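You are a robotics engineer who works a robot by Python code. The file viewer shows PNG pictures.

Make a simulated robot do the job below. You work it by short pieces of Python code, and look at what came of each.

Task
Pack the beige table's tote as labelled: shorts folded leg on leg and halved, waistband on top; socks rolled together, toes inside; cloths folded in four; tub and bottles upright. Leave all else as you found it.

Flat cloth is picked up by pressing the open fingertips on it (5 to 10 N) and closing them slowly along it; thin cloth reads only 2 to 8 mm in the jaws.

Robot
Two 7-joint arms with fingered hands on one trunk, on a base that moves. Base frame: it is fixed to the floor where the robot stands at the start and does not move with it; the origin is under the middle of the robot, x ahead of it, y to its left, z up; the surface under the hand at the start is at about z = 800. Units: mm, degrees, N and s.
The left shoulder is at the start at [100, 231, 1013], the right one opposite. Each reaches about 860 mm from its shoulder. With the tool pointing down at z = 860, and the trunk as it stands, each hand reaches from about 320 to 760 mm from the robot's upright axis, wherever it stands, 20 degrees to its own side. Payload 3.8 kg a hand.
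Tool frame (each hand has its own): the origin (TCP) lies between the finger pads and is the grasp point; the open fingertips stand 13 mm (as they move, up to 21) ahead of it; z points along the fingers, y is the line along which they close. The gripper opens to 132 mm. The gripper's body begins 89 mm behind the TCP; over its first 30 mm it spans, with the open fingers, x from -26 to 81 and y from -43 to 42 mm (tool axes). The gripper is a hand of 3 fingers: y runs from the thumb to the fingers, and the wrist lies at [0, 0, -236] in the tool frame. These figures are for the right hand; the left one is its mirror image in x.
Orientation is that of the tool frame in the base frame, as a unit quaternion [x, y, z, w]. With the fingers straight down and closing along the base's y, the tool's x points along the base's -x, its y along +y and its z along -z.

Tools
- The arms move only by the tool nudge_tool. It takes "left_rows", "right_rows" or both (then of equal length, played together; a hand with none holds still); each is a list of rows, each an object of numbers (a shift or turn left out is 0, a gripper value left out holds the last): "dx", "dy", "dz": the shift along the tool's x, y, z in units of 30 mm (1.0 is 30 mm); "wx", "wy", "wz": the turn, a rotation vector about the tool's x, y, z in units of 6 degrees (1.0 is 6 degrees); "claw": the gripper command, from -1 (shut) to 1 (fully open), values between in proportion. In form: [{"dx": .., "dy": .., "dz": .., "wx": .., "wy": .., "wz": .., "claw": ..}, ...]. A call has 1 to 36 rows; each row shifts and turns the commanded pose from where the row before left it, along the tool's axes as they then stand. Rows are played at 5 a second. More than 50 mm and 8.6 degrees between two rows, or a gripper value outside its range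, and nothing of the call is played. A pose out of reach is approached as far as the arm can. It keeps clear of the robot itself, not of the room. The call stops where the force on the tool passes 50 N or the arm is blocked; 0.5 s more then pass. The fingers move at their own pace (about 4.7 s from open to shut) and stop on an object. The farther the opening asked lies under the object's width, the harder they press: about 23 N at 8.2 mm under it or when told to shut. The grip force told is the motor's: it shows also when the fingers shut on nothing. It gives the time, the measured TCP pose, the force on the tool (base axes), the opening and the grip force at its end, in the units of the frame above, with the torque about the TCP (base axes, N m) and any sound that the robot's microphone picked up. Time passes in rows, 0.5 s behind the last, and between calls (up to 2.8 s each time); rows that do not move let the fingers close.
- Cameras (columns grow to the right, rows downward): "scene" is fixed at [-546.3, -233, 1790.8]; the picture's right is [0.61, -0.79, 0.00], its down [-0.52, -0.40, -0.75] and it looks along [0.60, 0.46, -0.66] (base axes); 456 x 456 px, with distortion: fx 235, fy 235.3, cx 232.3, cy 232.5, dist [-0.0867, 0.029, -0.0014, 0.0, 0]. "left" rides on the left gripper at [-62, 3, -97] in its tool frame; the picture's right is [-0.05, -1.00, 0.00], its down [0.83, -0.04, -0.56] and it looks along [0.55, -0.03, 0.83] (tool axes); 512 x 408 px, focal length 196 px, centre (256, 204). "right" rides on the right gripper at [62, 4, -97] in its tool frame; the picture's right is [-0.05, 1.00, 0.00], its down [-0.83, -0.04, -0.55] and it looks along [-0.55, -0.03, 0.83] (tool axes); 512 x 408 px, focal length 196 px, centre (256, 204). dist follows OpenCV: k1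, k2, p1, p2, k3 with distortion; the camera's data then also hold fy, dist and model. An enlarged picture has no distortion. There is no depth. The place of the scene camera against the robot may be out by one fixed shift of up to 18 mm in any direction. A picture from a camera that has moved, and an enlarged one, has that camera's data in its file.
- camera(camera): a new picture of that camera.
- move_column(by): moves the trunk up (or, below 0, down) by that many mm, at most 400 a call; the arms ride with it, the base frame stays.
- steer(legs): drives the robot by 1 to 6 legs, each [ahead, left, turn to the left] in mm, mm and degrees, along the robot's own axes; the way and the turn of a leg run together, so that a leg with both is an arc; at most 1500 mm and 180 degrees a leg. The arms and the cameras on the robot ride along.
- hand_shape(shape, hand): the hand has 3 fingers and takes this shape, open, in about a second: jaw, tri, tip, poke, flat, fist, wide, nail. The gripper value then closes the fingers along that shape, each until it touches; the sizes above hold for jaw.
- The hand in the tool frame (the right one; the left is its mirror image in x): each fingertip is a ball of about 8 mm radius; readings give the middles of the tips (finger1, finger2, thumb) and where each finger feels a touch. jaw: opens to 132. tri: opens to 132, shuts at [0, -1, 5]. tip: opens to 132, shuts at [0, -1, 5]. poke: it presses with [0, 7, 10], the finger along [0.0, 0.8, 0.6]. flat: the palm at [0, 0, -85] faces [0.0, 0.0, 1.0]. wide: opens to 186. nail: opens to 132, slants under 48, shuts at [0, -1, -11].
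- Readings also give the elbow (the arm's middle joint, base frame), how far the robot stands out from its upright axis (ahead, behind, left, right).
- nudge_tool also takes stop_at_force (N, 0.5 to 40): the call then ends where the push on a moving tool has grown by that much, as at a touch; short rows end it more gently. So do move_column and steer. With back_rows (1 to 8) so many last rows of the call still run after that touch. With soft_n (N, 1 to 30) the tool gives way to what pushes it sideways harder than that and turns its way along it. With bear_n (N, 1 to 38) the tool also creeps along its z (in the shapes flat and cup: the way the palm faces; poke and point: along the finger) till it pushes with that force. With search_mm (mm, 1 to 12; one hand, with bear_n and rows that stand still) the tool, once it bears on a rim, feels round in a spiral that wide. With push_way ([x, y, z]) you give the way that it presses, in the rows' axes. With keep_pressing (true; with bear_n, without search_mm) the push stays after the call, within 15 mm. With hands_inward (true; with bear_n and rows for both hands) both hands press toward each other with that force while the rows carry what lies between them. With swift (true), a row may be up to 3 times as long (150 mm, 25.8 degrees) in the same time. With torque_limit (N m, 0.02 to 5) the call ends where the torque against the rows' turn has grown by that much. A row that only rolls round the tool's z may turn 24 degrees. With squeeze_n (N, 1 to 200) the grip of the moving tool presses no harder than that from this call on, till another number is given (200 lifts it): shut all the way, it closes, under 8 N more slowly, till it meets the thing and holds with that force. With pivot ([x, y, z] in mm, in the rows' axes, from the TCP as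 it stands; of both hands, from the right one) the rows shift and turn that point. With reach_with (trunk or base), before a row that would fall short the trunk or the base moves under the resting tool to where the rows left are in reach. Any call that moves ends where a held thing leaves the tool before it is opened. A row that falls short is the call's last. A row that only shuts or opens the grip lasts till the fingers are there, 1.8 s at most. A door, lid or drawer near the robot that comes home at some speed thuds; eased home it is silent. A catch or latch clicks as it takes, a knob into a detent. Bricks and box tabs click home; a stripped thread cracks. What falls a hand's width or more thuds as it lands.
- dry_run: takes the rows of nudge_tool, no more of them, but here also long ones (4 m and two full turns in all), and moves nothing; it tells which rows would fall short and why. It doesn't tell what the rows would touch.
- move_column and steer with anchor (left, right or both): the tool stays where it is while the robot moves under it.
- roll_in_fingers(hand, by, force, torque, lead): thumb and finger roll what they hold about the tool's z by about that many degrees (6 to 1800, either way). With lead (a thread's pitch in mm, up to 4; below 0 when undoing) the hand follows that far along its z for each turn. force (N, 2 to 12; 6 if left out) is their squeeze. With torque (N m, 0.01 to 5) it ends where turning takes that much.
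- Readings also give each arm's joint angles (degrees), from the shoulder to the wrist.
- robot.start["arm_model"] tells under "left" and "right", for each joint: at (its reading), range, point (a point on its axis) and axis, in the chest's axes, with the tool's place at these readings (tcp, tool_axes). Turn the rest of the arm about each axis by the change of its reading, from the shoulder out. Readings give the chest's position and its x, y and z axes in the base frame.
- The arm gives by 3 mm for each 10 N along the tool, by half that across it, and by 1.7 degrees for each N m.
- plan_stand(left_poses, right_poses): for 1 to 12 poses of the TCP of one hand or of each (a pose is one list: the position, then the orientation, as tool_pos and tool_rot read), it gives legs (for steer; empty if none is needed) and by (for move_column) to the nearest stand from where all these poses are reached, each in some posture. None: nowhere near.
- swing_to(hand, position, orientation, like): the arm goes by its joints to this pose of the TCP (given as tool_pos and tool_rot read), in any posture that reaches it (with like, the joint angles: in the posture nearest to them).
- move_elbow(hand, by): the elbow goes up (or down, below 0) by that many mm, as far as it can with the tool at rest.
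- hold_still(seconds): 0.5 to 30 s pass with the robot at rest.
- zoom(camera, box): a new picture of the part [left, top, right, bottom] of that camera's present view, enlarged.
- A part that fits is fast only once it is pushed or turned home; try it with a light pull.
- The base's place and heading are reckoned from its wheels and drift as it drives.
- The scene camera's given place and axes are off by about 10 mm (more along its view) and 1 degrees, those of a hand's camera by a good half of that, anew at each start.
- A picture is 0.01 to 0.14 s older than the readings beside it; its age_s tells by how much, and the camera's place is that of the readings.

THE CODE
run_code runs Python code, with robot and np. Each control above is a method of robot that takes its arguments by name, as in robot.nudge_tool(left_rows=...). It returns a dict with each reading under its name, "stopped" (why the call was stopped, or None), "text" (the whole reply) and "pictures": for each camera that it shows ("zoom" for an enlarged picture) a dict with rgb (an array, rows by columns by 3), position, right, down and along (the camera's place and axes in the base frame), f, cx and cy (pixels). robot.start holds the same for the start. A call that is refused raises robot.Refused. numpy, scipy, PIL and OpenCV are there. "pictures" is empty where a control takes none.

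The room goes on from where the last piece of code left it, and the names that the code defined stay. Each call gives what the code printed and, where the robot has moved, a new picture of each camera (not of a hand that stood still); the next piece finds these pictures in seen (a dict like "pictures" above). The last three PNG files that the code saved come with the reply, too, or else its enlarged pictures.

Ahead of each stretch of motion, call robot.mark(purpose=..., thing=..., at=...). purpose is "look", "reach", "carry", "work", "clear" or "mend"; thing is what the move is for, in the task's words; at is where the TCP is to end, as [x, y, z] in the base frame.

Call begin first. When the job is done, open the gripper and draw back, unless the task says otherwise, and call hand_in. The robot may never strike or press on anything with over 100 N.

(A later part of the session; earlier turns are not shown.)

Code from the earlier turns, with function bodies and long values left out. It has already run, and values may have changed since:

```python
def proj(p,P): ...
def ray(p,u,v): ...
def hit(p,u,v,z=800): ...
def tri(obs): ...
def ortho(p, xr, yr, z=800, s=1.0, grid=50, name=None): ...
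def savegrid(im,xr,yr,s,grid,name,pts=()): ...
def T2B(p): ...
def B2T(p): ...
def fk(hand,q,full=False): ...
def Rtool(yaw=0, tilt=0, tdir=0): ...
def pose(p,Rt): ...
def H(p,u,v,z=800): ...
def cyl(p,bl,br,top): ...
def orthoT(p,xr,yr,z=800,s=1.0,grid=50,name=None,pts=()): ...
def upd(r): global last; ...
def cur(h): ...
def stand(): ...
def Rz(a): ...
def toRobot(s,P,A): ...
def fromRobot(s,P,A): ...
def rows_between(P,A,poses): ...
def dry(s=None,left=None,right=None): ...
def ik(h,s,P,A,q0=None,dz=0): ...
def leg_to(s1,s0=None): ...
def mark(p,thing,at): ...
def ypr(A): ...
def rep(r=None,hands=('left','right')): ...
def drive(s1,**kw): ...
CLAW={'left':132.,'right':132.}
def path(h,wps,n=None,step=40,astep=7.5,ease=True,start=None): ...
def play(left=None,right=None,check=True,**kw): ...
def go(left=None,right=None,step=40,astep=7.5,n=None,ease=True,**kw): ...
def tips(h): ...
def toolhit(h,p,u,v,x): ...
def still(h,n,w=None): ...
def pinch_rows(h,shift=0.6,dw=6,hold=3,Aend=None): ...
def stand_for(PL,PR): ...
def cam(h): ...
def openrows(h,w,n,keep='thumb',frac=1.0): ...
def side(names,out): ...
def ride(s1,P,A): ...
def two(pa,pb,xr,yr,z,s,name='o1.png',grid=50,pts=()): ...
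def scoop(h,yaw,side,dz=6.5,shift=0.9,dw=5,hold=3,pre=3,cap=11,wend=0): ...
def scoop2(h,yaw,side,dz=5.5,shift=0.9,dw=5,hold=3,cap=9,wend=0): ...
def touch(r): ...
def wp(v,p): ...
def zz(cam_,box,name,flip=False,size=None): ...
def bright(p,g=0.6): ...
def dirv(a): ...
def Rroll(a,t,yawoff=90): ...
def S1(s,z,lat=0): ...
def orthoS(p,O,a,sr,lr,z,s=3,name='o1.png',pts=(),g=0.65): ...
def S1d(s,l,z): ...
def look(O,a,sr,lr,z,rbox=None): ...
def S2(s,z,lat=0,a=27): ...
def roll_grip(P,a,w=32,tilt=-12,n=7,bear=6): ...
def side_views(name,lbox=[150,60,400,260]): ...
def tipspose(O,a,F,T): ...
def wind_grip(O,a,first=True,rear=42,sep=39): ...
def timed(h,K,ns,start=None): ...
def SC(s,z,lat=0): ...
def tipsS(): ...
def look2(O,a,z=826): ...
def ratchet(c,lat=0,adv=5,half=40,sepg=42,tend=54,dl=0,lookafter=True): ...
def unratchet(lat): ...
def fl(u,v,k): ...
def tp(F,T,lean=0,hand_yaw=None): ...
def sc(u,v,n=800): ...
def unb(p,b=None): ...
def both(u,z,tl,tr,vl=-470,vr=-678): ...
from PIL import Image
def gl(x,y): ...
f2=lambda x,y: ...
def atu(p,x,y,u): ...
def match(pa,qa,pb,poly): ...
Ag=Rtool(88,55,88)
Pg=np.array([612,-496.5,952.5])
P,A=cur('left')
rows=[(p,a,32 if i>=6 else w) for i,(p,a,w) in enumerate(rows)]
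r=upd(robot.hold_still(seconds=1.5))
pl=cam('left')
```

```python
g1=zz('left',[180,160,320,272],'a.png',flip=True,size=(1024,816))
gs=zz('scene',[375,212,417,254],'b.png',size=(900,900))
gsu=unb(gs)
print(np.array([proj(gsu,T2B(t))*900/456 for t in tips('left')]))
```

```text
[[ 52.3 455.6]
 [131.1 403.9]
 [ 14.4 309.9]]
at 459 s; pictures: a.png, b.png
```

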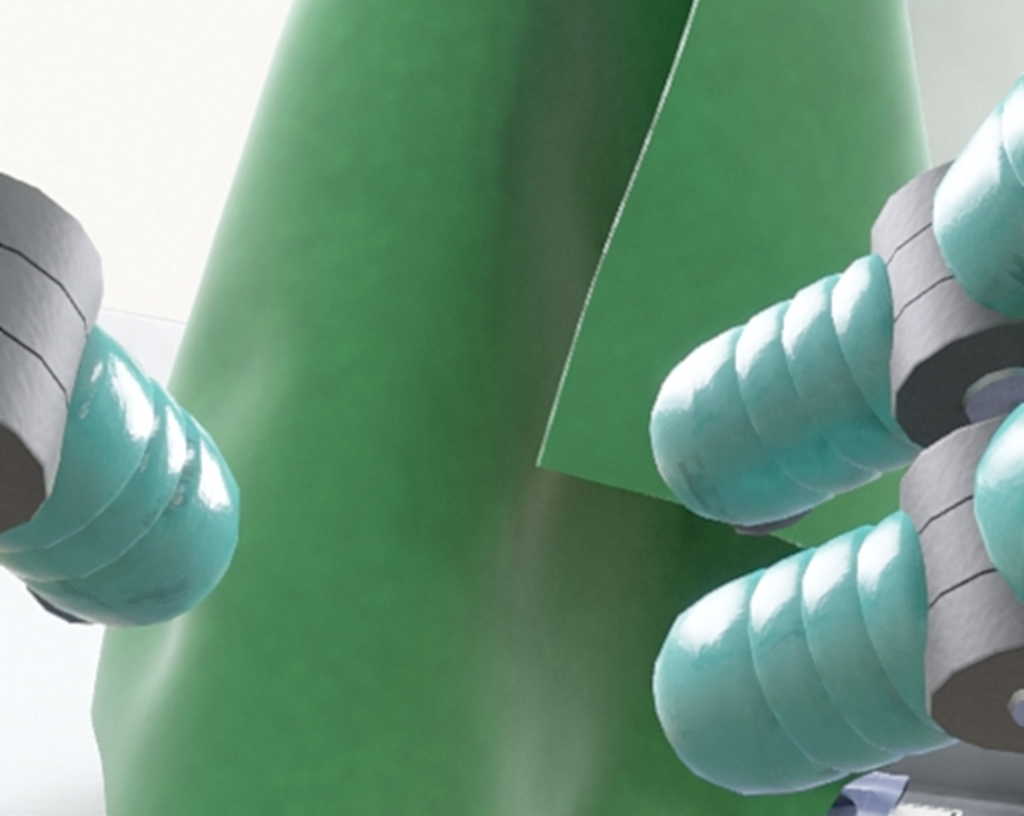

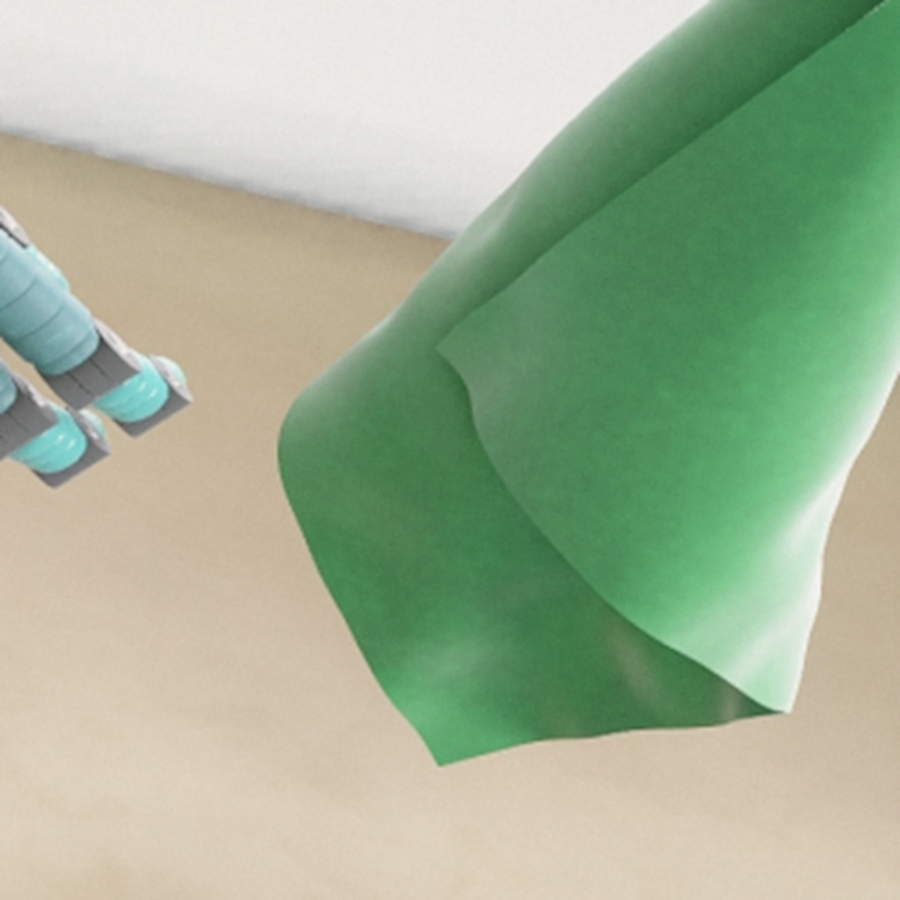

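```python
d=np.array([52.3+131.1,455.6+403.9])/2-np.array([78+160,438+385])/2; print(d)
S=lambda q: sc(*(np.array(q)+d),900)
X,e=tri([(g1,*f2(539,465)),(gsu,*S((436,349)))]); Cg=B2T(X); print('corner',Cg,e)
X,e=tri([(g1,*f2(539,465)),(gsu,*sc(436,349,900))]); print('corner raw',B2T(X),e)
hem=[S(q) for q in [(436,349),(490,300),(560,240),(700,135),(885,3)]]
for q in [(560,390),(590,295),(640,165),(693,5)]: print('side',match(g1,f2(*q),gsu,hem))
hem=[S(q) for q in [(436,349),(465,385),(478,440),(520,505),(610,605),(790,712)]]
for q in [(600,481),(680,503),(795,545)]: print('bot',match(g1,f2(*q),gsu,hem))
pf=lambda x,y:(512-x/2,408-y/2)
X,e=tri([(pl,*pf(550,597)),(gsu,*S((440,766)))]); print('low',B2T(X),e)
hem=[S(q) for q in [(440,766),(380,685),(320,570),(283,490),(278,440)]]
for q in [(510,570),(470,540),(435,505),(413,465)]: print('body hem',match(pl,pf(*q),gsu,hem))
hem=[S(q) for q in [(440,766),(540,742),(680,728),(790,712)]]
for q in [(560,560),(585,530),(610,500)]: print('body hem2',match(pl,pf(*q),gsu,hem))
```

```text
[-27.3  18.2]
corner [ 626.1 -517.2  991.8] [1.7439219290049512, 1.743921929004891]
corner raw [ 630.  -522.9  993.9] [4.370036771654917, 4.370036771655376]
side (array([ 621.8, -516.2, 1001.2]), 0.04342962149232975, array([213.7, 180.1]))
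side (array([ 618.6, -518.1, 1015. ]), 0.06019258334416171, array([230.7, 164.7]))
side (array([ 612.9, -520.5, 1033.8]), 0.03689430515520737, array([254. , 144.5]))
side (array([ 607.8, -525.7, 1057.7]), 0.12107776998576629, array([289.5, 116.2]))
bot (array([ 618.3, -525.5,  988.4]), 0.04506553190734789, array([222.4, 207.2]))
bot (array([ 606.6, -527.9,  985.8]), 0.060758899875593, array([226.8, 225.5]))
bot (array([ 591.4, -536.7,  980.4]), 0.12365709732790053, array([243. , 254.9]))
low [ 626.5 -574.3  858.6] [0.6285793998311157, 0.6285793998311668]
body hem (array([ 641.9, -539.3,  887.5]), 0.13211389972565998, array([161.9, 324.2]))
body hem (array([ 657.6, -516.4,  910.1]), 0.006894038054330227, array([133.4, 265.9]))
body hem (array([ 673.3, -508.2,  925.7]), 4.4094252883895555, array([127. , 232.2]))
body hem (array([ 673.3, -501.4,  939.9]), 16.864006702898756, array([127. , 232.2]))
body hem2 (array([ 626.8, -594.8,  876.8]), 0.0271862718023508, array([267.1, 384.5]))
body hem2 (array([ 612.3, -605.5,  898. ]), 0.09365359234796856, array([311.1, 380.1]))
body hem2 (array([ 597. , -614.4,  920. ]), 0.049464254219595556, array([353.8, 374.7]))
at 459 s; pictures: none, as the robot has not moved
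```

```python
Ag=Rtool(74,55,-106); e1=np.array([-0.875,-0.485,0]); nn=np.array([-0.485,0.875,0])
T=np.array([613.3,-533,1002.]); w=26
Pg=T+Ag[:,1]*(w+16)/2-4.5*Ag[:,2]; P0=Pg-38*e1
print(Pg,P0)
mark('reach','green cloth',Pg)
r=go(left=[(P0+[6,34,0],Rtool(82,55,-98),w),(P0,Ag,w)],step=18,astep=6); rep(r,('left',))
g1=zz('left',[166,130,346,274],'a.png',flip=True,size=(1024,816))
gs=zz('scene',[375,205,417,247],'b.png',size=(900,900))
```

```text
[ 594.1 -523.7 1004.6] [ 627.4 -505.2 1004.6]
t 462.2 stopped: None []
  left [ 627.3 -504.8 1004.3] yaw/tilt/dir [  74.1   54.8 -106. ] w 25.2 g 0.1 F [ 0.5 -0.6 -0.5] q [112.  57. -44.  65. -50.  93.  29.]
  stand [  39.1 -586.4   -0.1]
at 462 s; pictures: scene, left, a.png, b.png
```

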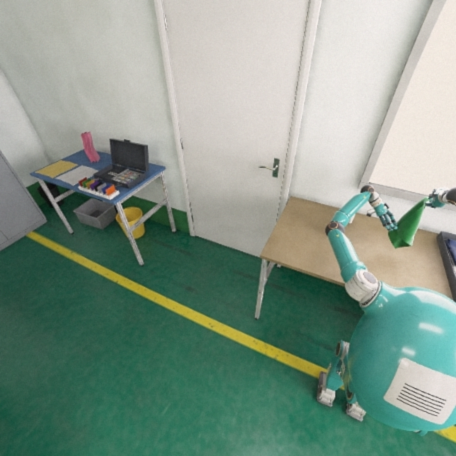

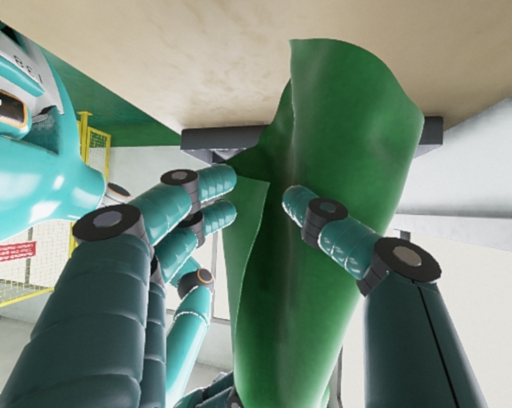

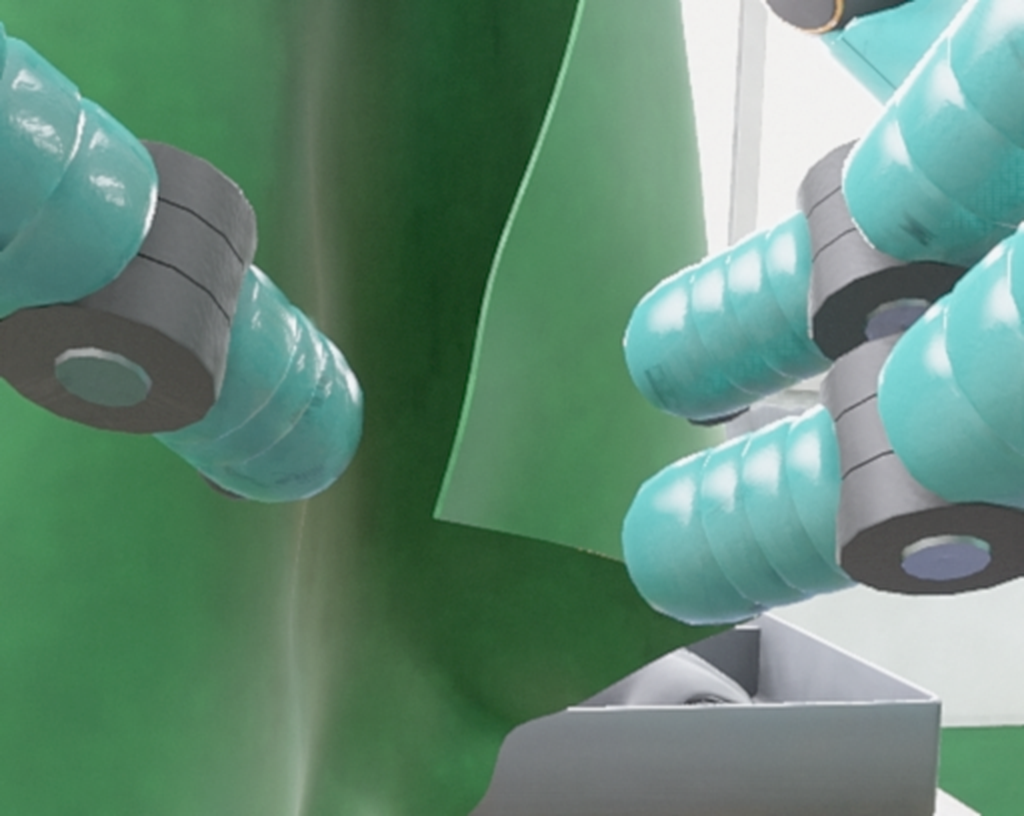

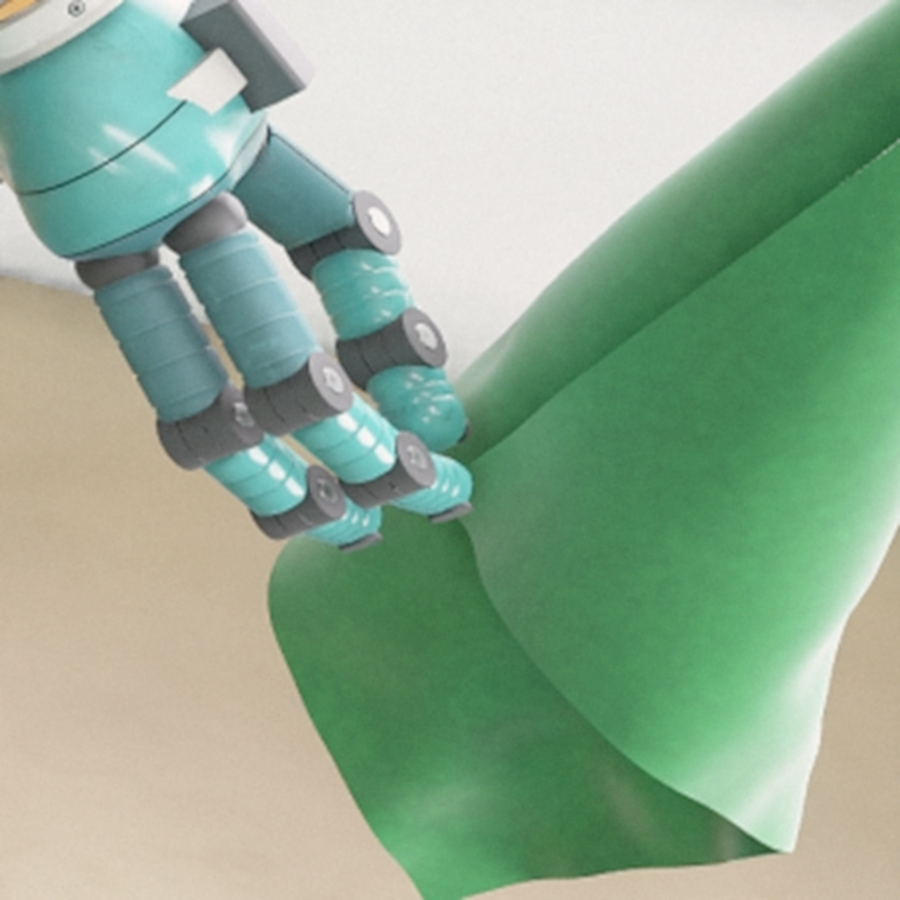

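```python
print(B2T(T2B(Cg)), (512-proj(g1,T2B(Cg))[0])*2,(408-proj(g1,T2B(Cg))[1])*2)
X,e=tri([(pl,*pf(523,398)),(g1,*f2(435,517))]); print(B2T(X),e)
hem=[pf(*q) for q in [(523,398),(537,353),(560,285),(583,215),(600,150)]]
for q in [(465,400),(495,265),(545,120)]: print('side',match(g1,f2(*q),pl,hem))
hem=[pf(*q) for q in [(523,398),(565,410),(600,420)]]
for q in [(530,538),(620,562)]: print('bot',match(g1,f2(*q),pl,hem))
print(tips('left'))
```

```text
[ 626.1 -517.2  991.8] 490.6305062770856 518.2885005762075
[ 631.7 -522.1  991.2] [0.02791371813685241, 0.027913718136714723]
side (array([ 628.4, -523.5, 1005. ]), 0.1675942492960028, array([246.6, 221.4]))
side (array([ 624.8, -526.4, 1021.5]), 0.29339928964880446, array([241.9, 236.2]))
side (array([ 619.1, -526.8, 1040.2]), 0.027771265424148175, array([236. , 253.8]))
bot (array([ 615.2, -538.9,  986.1]), 0.004746438483420585, array([231.7, 203.6]))
bot (array([ 610.2, -516.7,  986.8]), 0.0021732031220525476, array([233.1, 204. ]))
[array([ 607.9, -496.2,  991.9]), array([ 603.9, -509.9, 1010.9]), array([ 647.8, -513.7, 1001.4])]
at 462 s; pictures: none, as the robot has not moved
```

```python
T=np.array([620.9,-539.5,1002.]); Pg=T+Ag[:,1]*(w+16)/2-4.5*Ag[:,2]; print(Pg)
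r=go(left=[(Pg-29*e1,Ag,w),(Pg,Ag,w)],step=10); rep(r,('left',))
g2=zz('left',[166,130,346,274],'a.png',flip=True,size=(1024,816))
gs=zz('scene',[385,212,411,238],'b.png',size=(800,800))
```

```text
[ 601.7 -530.2 1004.6]
t 463.8 stopped: None []
  left [ 601.6 -530.8 1004.8] yaw/tilt/dir [  74.    55.2 -105.8] w 25.2 g 0.0 F [ 0.9 -0.4 -0.3] q [110.  59. -43.  75. -49.  88.  35.]
  stand [  39.1 -586.4   -0.1]
at 466 s; pictures: scene, left, a.png, b.png
```

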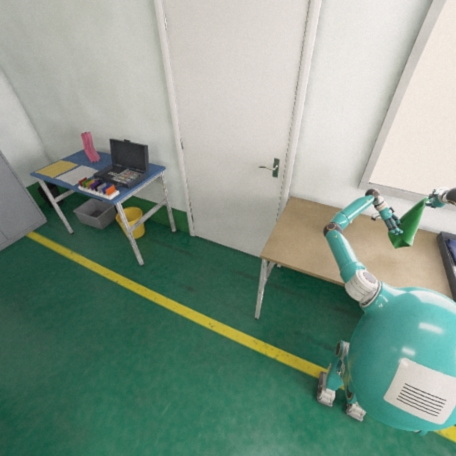

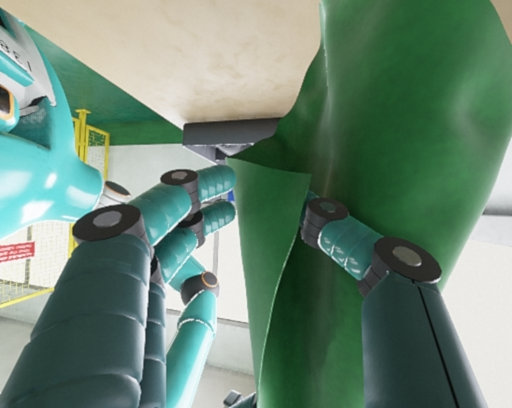

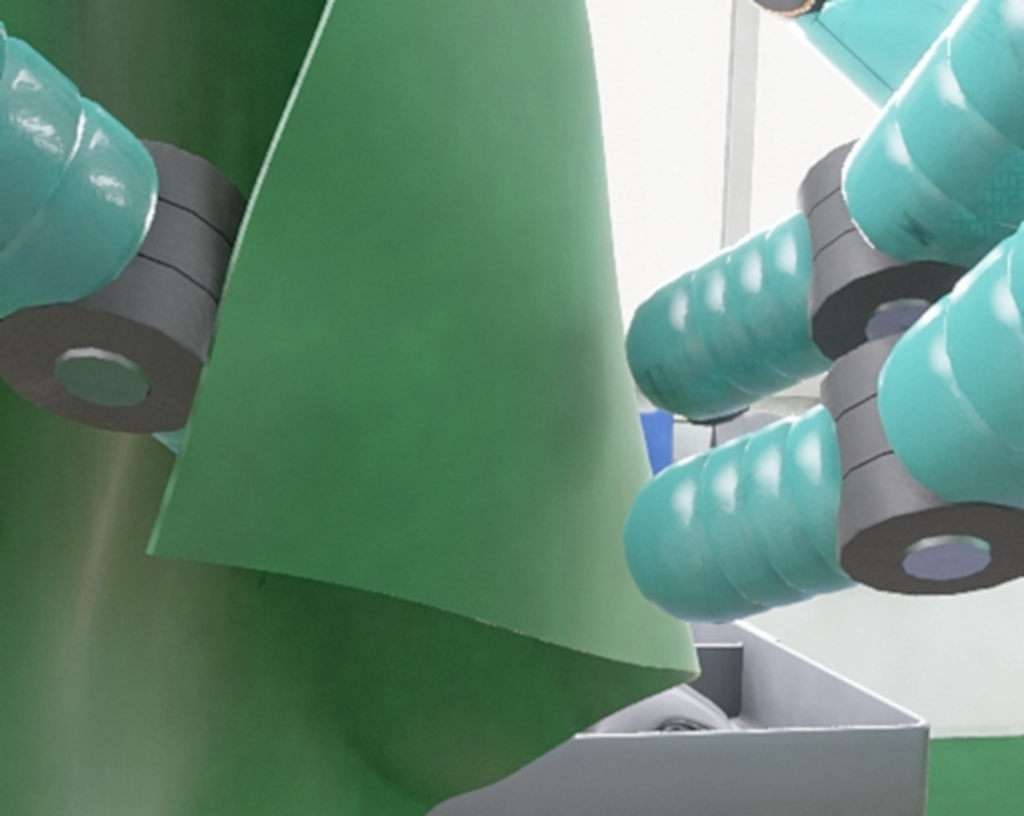

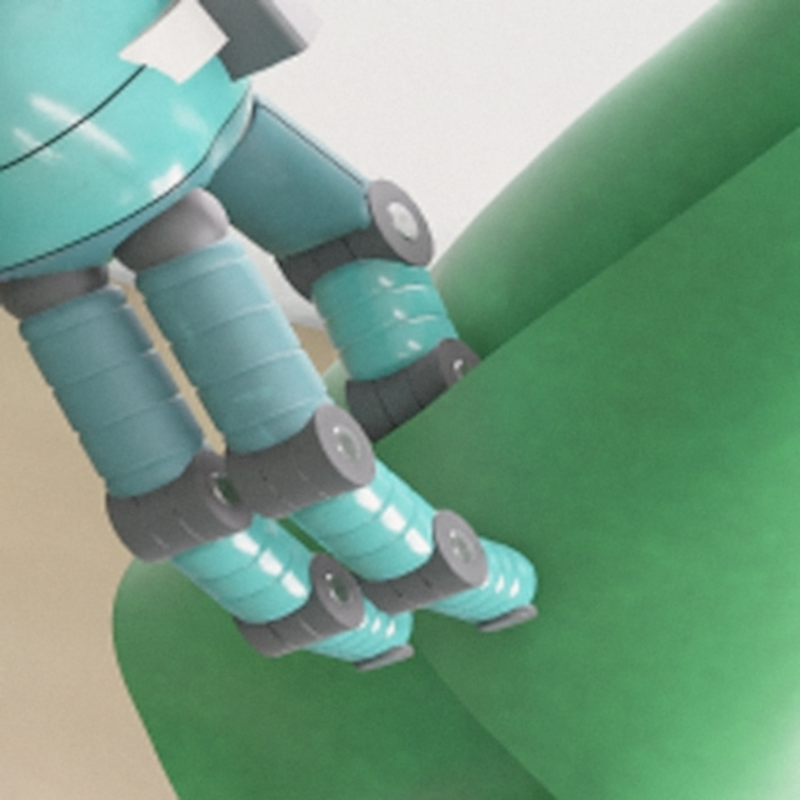

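```python
Pe=Pg-Ag[:,1]*12.5-4*e1+2*nn
r=play(left=timed('left',[(Pe,Ag,0),(Pe,Ag,0)],[5,4])); rep(r,('left',))
g2=zz('left',[146,110,366,286],'a.png',flip=True,size=(1024,816))
gs=zz('scene',[385,212,411,238],'b.png',size=(800,800))
```

```text
t 468.3 stopped: None []
  left [ 616.7 -529.6 1004.6] yaw/tilt/dir [  74.1   54.8 -106. ] w 0.0 g 22.7 F [ 0.4 -0.5 -0.3] q [112.  56. -44.  70. -50.  90.  32.]
  stand [  39.1 -586.4   -0.1]
at 469 s; pictures: scene, left, a.png, b.png
```

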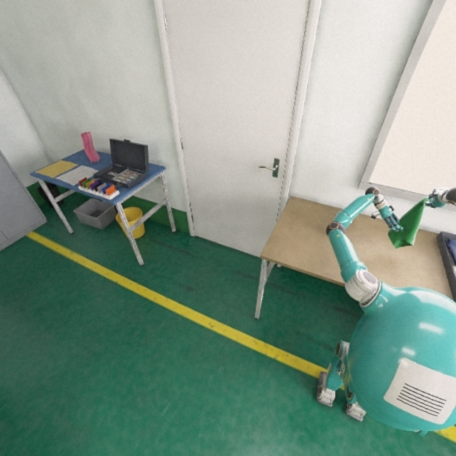

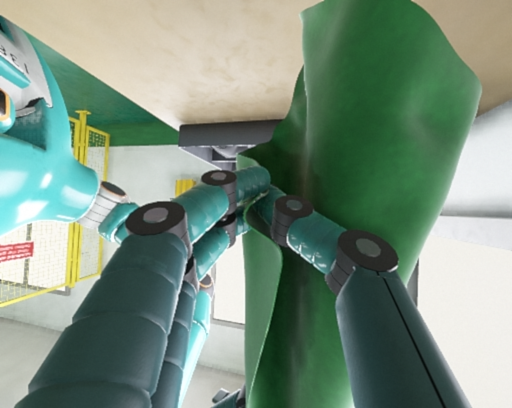

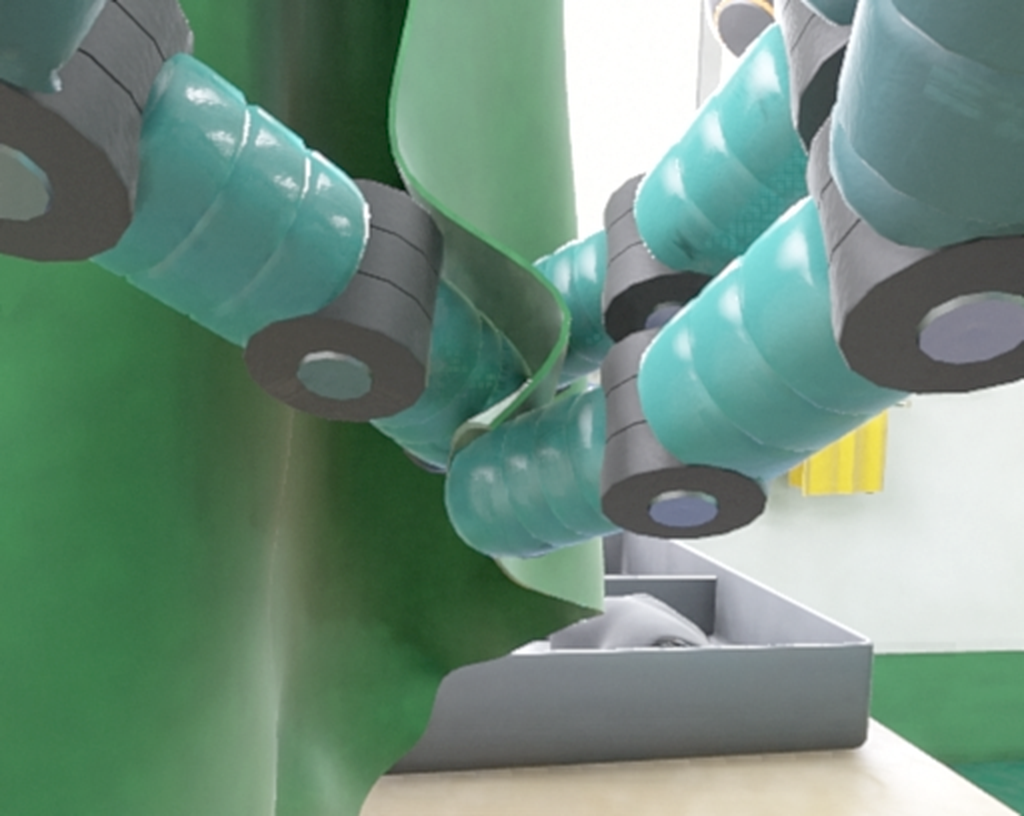

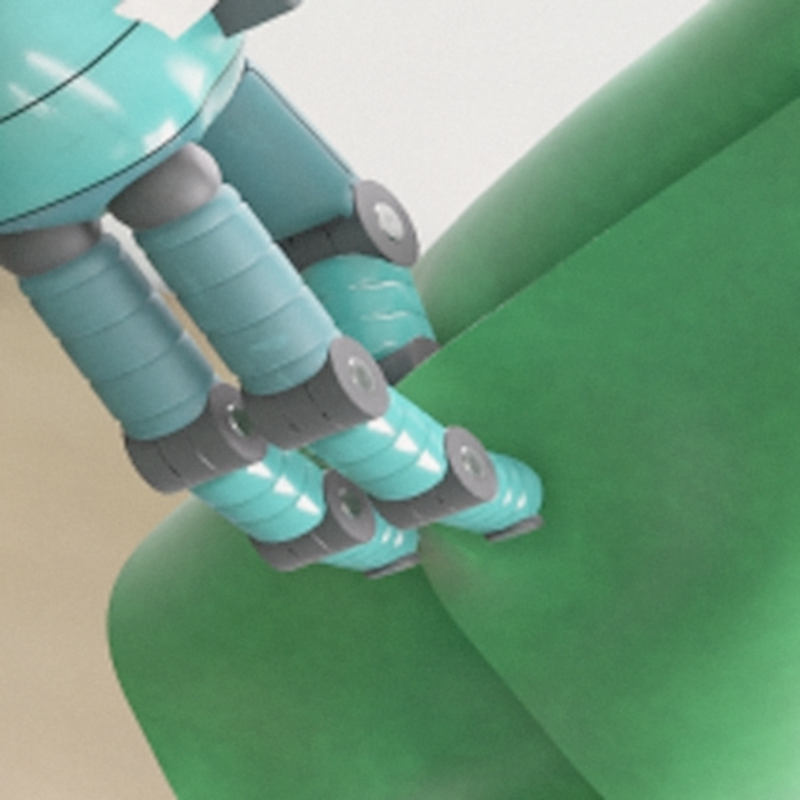

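```python
mark('work','green cloth',(525,-465,1090))
r=go(left=[((585,-480,1050),Rtool(82,45,-60),0),((525,-464,1090),Rtool(90,48,0),0)],
     right=[((600,-645,1145),Rtool(90,52,0),0),((525,-676,1090),Rtool(90,48,0),0)],step=18,astep=5.5); rep(r)
r=upd(robot.hold_still(seconds=1.0))
pl=cam('left'); pr=cam('right')
gs=zz('scene',[370,195,456,281],'b.png',size=(900,900))
```

```text
t 472.2 stopped: None []
  left [ 525.1 -463.1 1089.4] yaw/tilt/dir [90.  48.1 -0.1] w 0.0 g 23.1 F [ 0.8 -0.7 -0.7] q [146.  71. -59. 127. -95. 104.  86.]
  right [ 524.8 -676.1 1090.3] yaw/tilt/dir [90.4 48.   0.2] w 0.0 g 23.7 F [-0.3 -0.1 -0.4] q [ 154.   66.  -68.  124.   86. -101.  -91.]
  stand [  39.1 -586.4   -0.1]
at 476 s; pictures: scene, right, left, b.png
```

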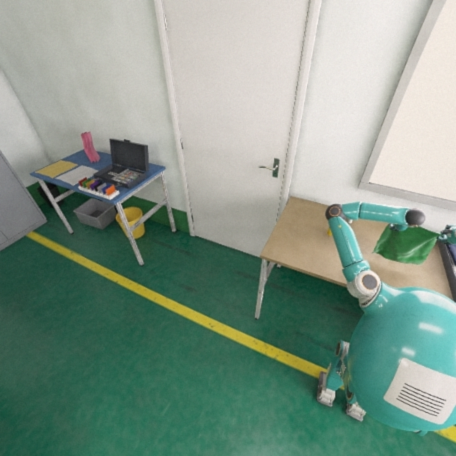

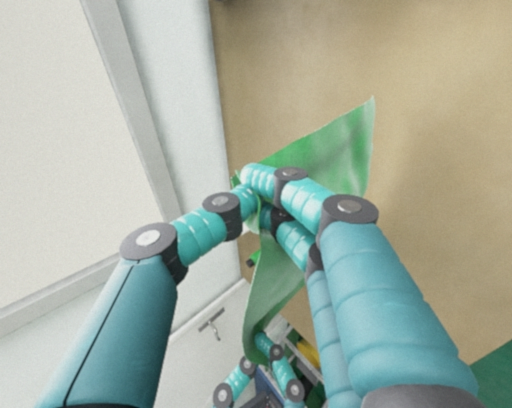

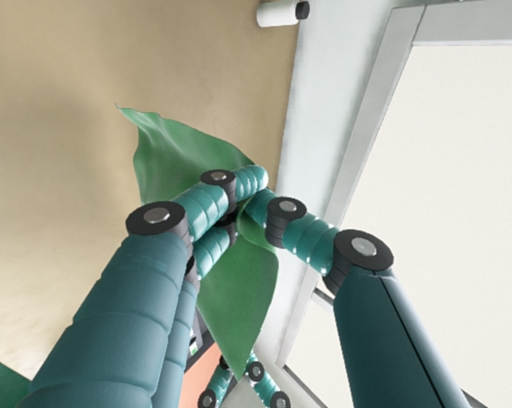

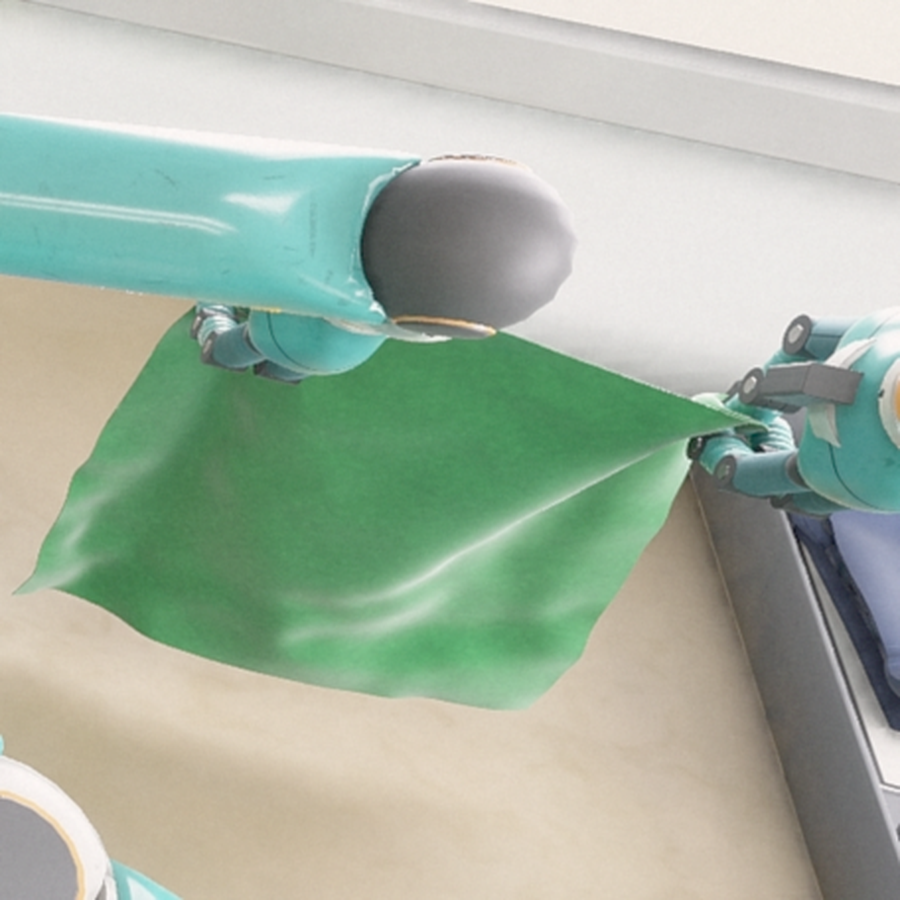

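```python
gsu=unb(gs); d=np.array([-6,10])
for p,a,b in [(pl,(116,104),(15,595)),(pr,(373,97),(530,708))]:
    X,e=tri([(p,*a),(gsu,*sc(*(np.array(b)+d),900))]); print(B2T(X),e)
za=zz('left',[160,150,360,400],'a.png',flip=True,size=(800,640))
zb=zz('right',[160,150,360,400],'b.png',flip=True,size=(800,640))
side(['a.png','b.png'],'c.png')
```

```text
[ 532.7 -443.9  853.2] [3.180059206269056, 3.180059206268997]
[ 561.5 -705.7  852.3] [1.122207102801956, 1.1222071028019358]
at 478 s; pictures: c.png
```

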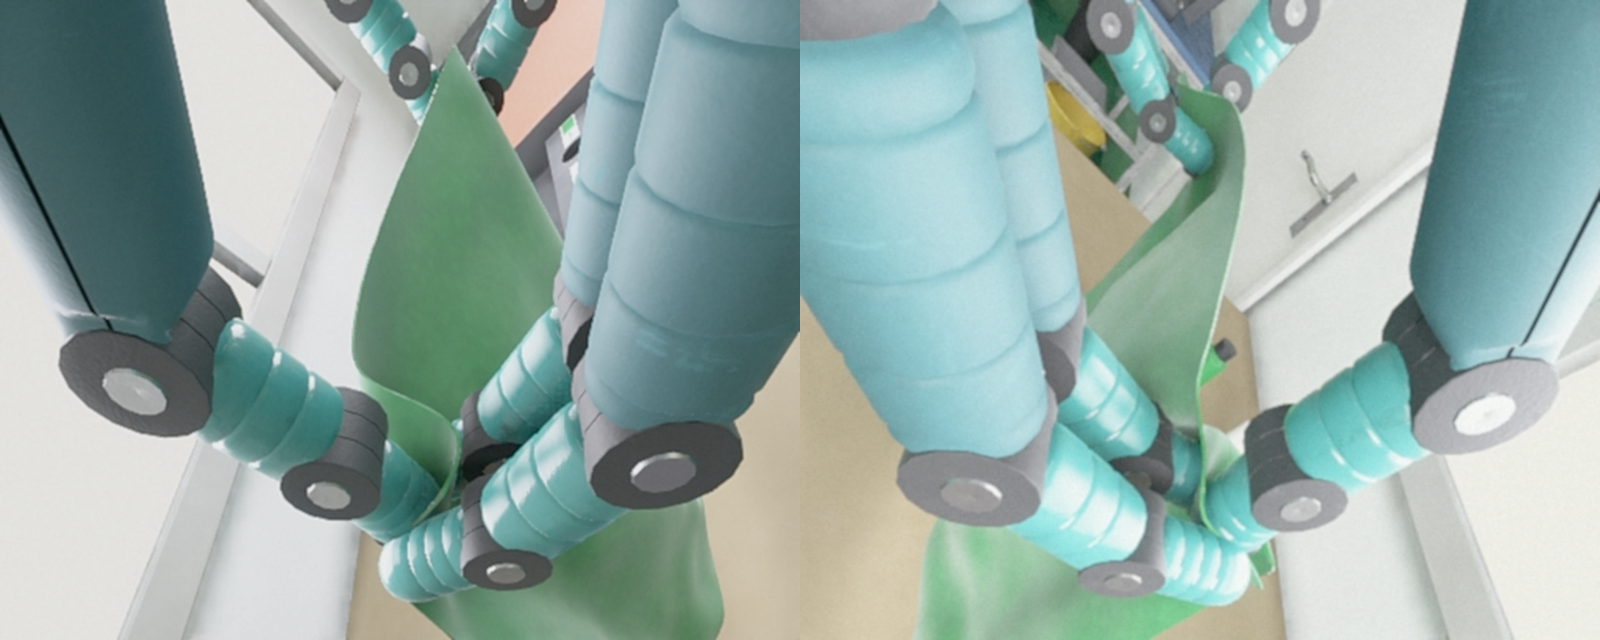

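```python
vl,vr=-459,-682
def bw(L_): return dict(left=[((u,vl,z),Rtool(90,t,0),0) for u,z,t in L_],right=[((u,vr,z),Rtool(90,t,0),0) for u,z,t in L_])
mark('work','green cloth',(712,-459,915))
r=go(**bw([(528,1052,48),(590,1022,46),(666,998,44),(712,918,40)]),step=20); rep(r)
pl=cam('left'); pr=cam('right')
two(pl,pr,(480,780),(-760,-380),806,2.0,grid=20)
gs=zz('scene',[370,205,450,285],'b.png',size=(800,800))
```

```text
t 481.9 stopped: None []
  left [ 712.5 -458.8  918.8] yaw/tilt/dir [90.1 40.3  0.2] w 0.0 g 22.7 F [ 0.9 -0.6 -0.4] q [ 124.   63.  -72.  102. -116.   80.   70.]
  right [ 711.4 -682.4  916.8] yaw/tilt/dir [89.5 39.6 -0.1] w 0.0 g 22.9 F [-0.4  0.  -0.4] q [ 131.   58.  -81.   99.   67.  -78. -106.]
  stand [  39.1 -586.4   -0.1]
at 482 s; pictures: scene, right, left, o1.png, b.png
```

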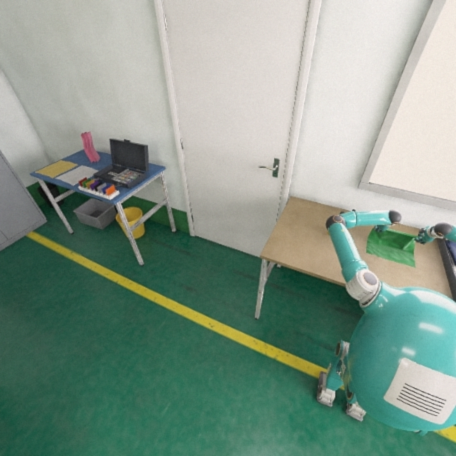

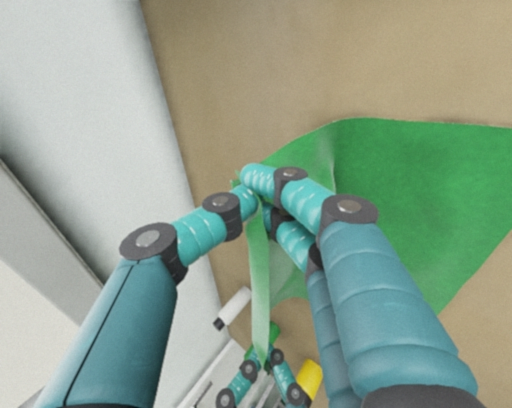

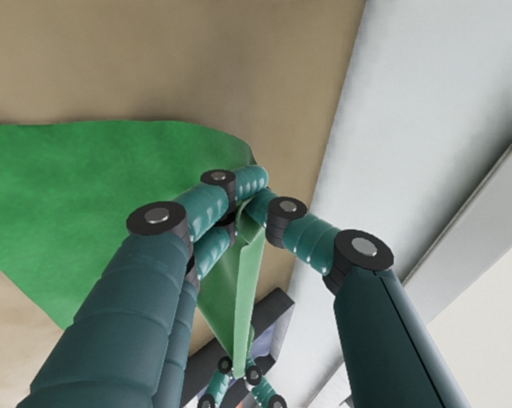

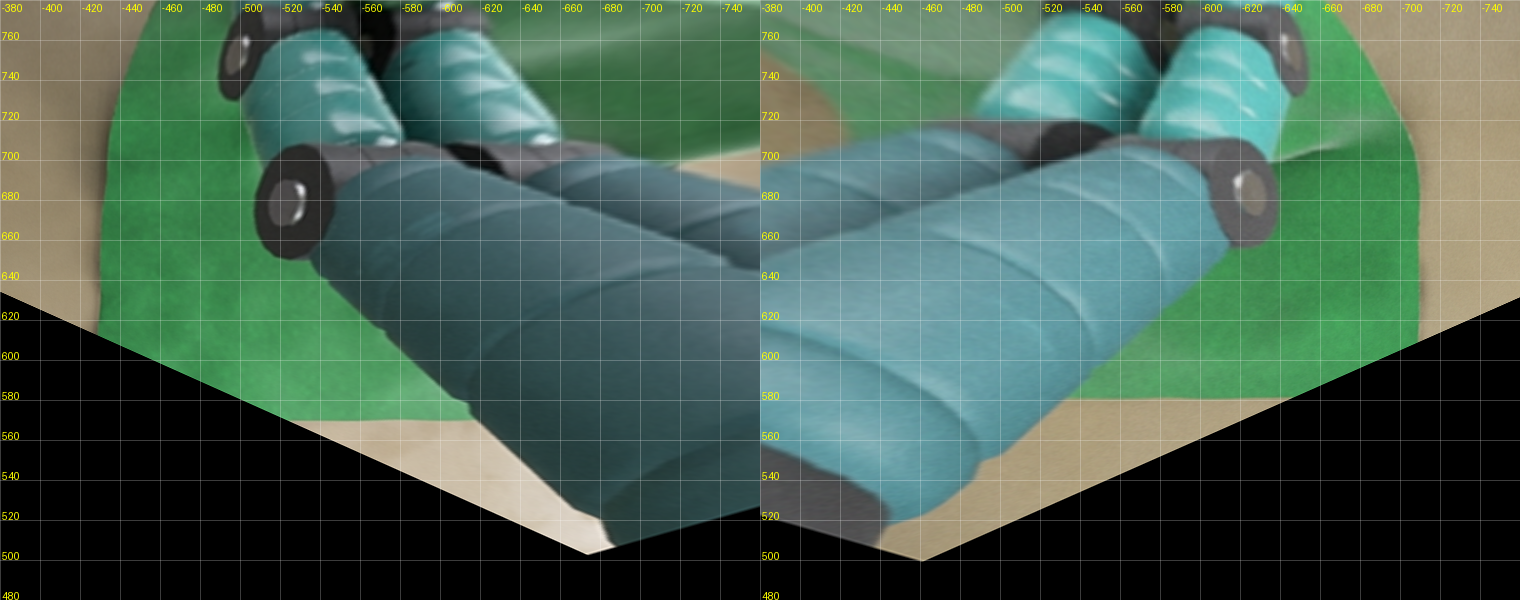

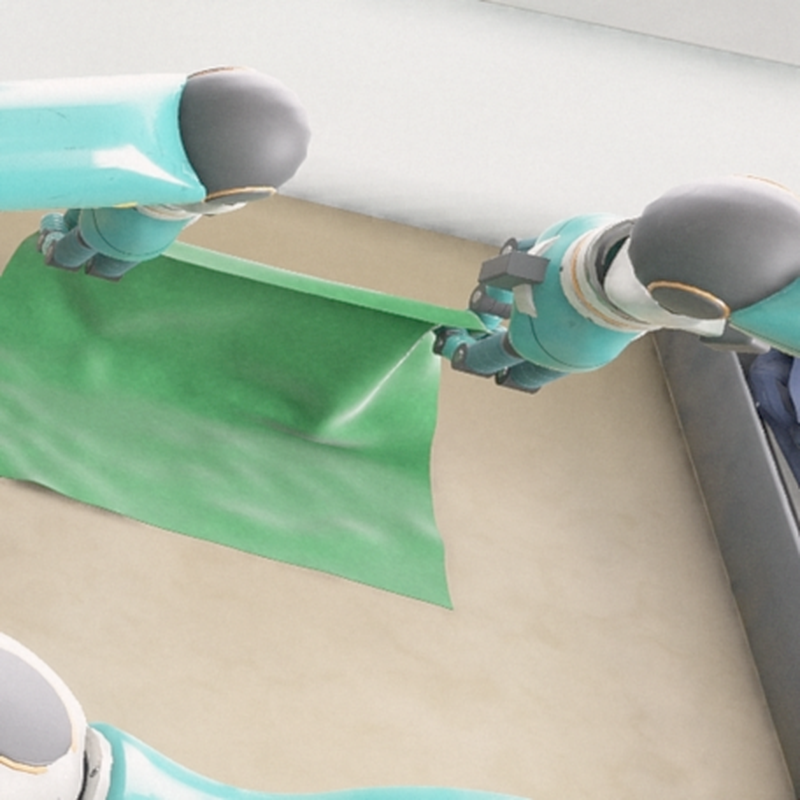

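```python
mark('work','green cloth',(590,-458,826))
r=go(left=[((665,-458,905),Rtool(90,40,0),0),((618,-457,866),Rtool(90,40,0),0),((590,-457,828),Rtool(90,40,0),0)],
     right=[((668,-682,905),Rtool(90,40,0),0),((623,-683,866),Rtool(90,40,0),0),((596,-683,828),Rtool(90,40,0),0)],step=16); rep(r)
pl=cam('left'); pr=cam('right')
two(pl,pr,(480,780),(-760,-380),808,2.0,grid=20)
gs=zz('scene',[360,210,440,290],'b.png',size=(800,800))
```

```text
t 484.8 stopped: None []
  left [ 589.8 -456.5  828.2] yaw/tilt/dir [89.6 39.7  0. ] w 0.0 g 23.3 F [ 1.  -0.6 -0.4] q [ 115.   68.  -76.  131. -126.   86.   92.]
  right [ 596.4 -683.4  827.9] yaw/tilt/dir [90.1 40.2  0.2] w 0.0 g 22.7 F [-0.4  0.3 -0.4] q [124.  62. -85. 127.  55. -83. -82.]
  stand [  39.1 -586.4   -0.1]
at 485 s; pictures: scene, right, left, o1.png, b.png
```

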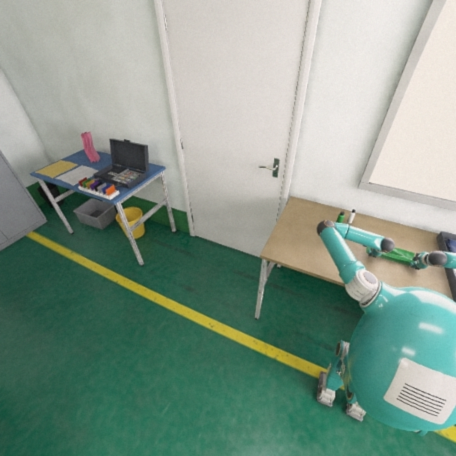

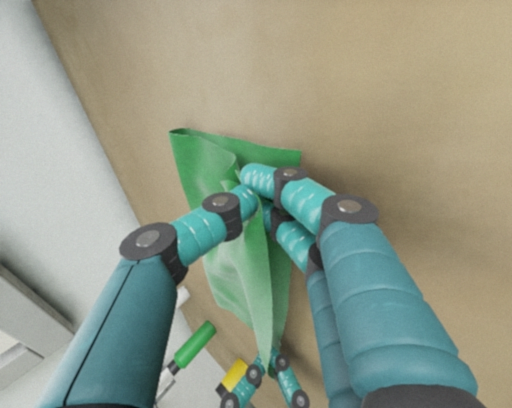

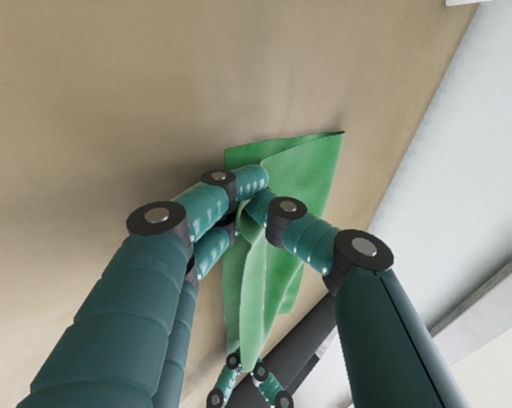

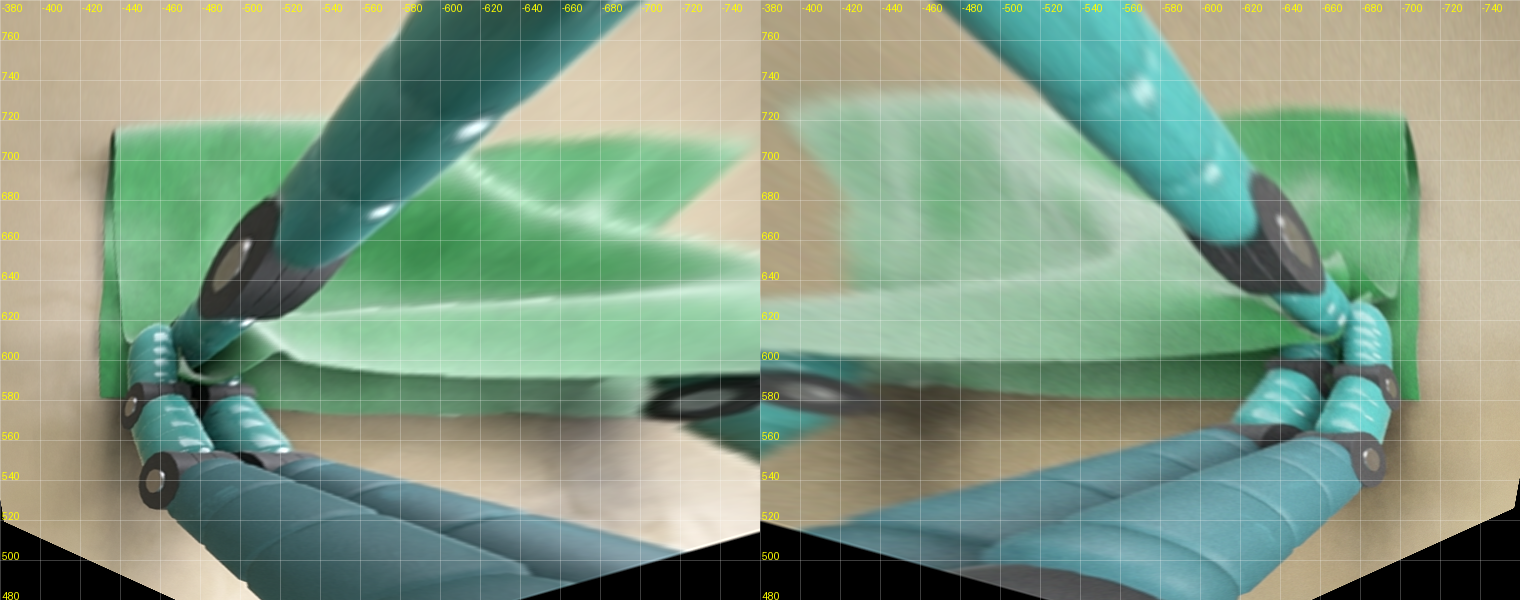

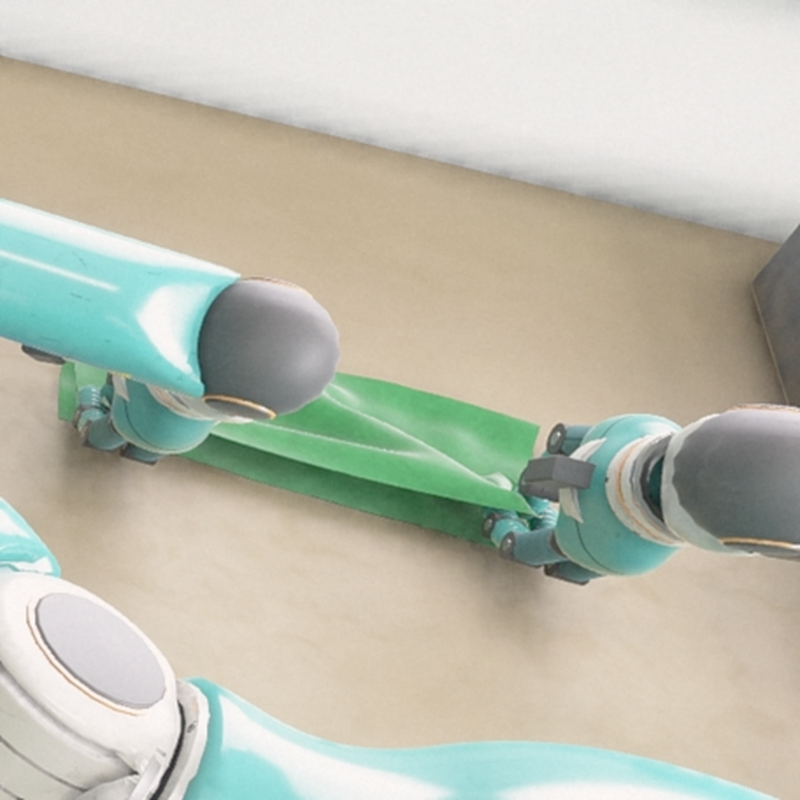

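```python
mark('clear','green cloth',(610,-640,945))
rows={}
for h,sg in (('left',1),('right',-1)):
    P,A=cur(h); P1=P+[-5,sg*2,0]-A[:,1]*11
    rr=timed(h,[(P1,A,22),(P1+[-16,sg*10,1],A,26),(P1+[-36,sg*22,14],A,28)],[4,2,2])
    end=[((555,-400,900),Rtool(94,22,0),40),((575,-385,950),Rtool(100),44)] if h=='left' else [((575,-700,900),Rtool(62,22,0),40),((612,-645,945),Rtool(5),46)]
    c=CLAW[h]; CLAW[h]=28; rr+=path(h,end,n=15,start=rr[-1][:2]); CLAW[h]=c
    rows[h]=rr
r=play(**rows); rep(r)
pl=cam('left'); pr=cam('right')
two(pl,pr,(520,780),(-760,-380),807,2.0,grid=20)
gs=zz('scene',[355,205,435,285],'b.png',size=(800,800))
```

```text
t 489.9 stopped: None []
  left [ 575.2 -384.9  950.4] yaw/tilt/dir [ 99.9   0.4 -64.6] w 42.4 g 0.0 F [ 0.5 -0.4 -0.3] q [129.  71. -68.  94. -74. 106.  66.]
  right [ 611.8 -644.3  944.6] yaw/tilt/dir [  4.9   0.2 -48.7] w 45.6 g 0.0 F [-0.4 -0.3 -0.5] q [ 137.   47.  -76.   75.  106. -102.  -34.]
  stand [  39.1 -586.4   -0.1]
at 490 s; pictures: scene, right, left, o1.png, b.png
```

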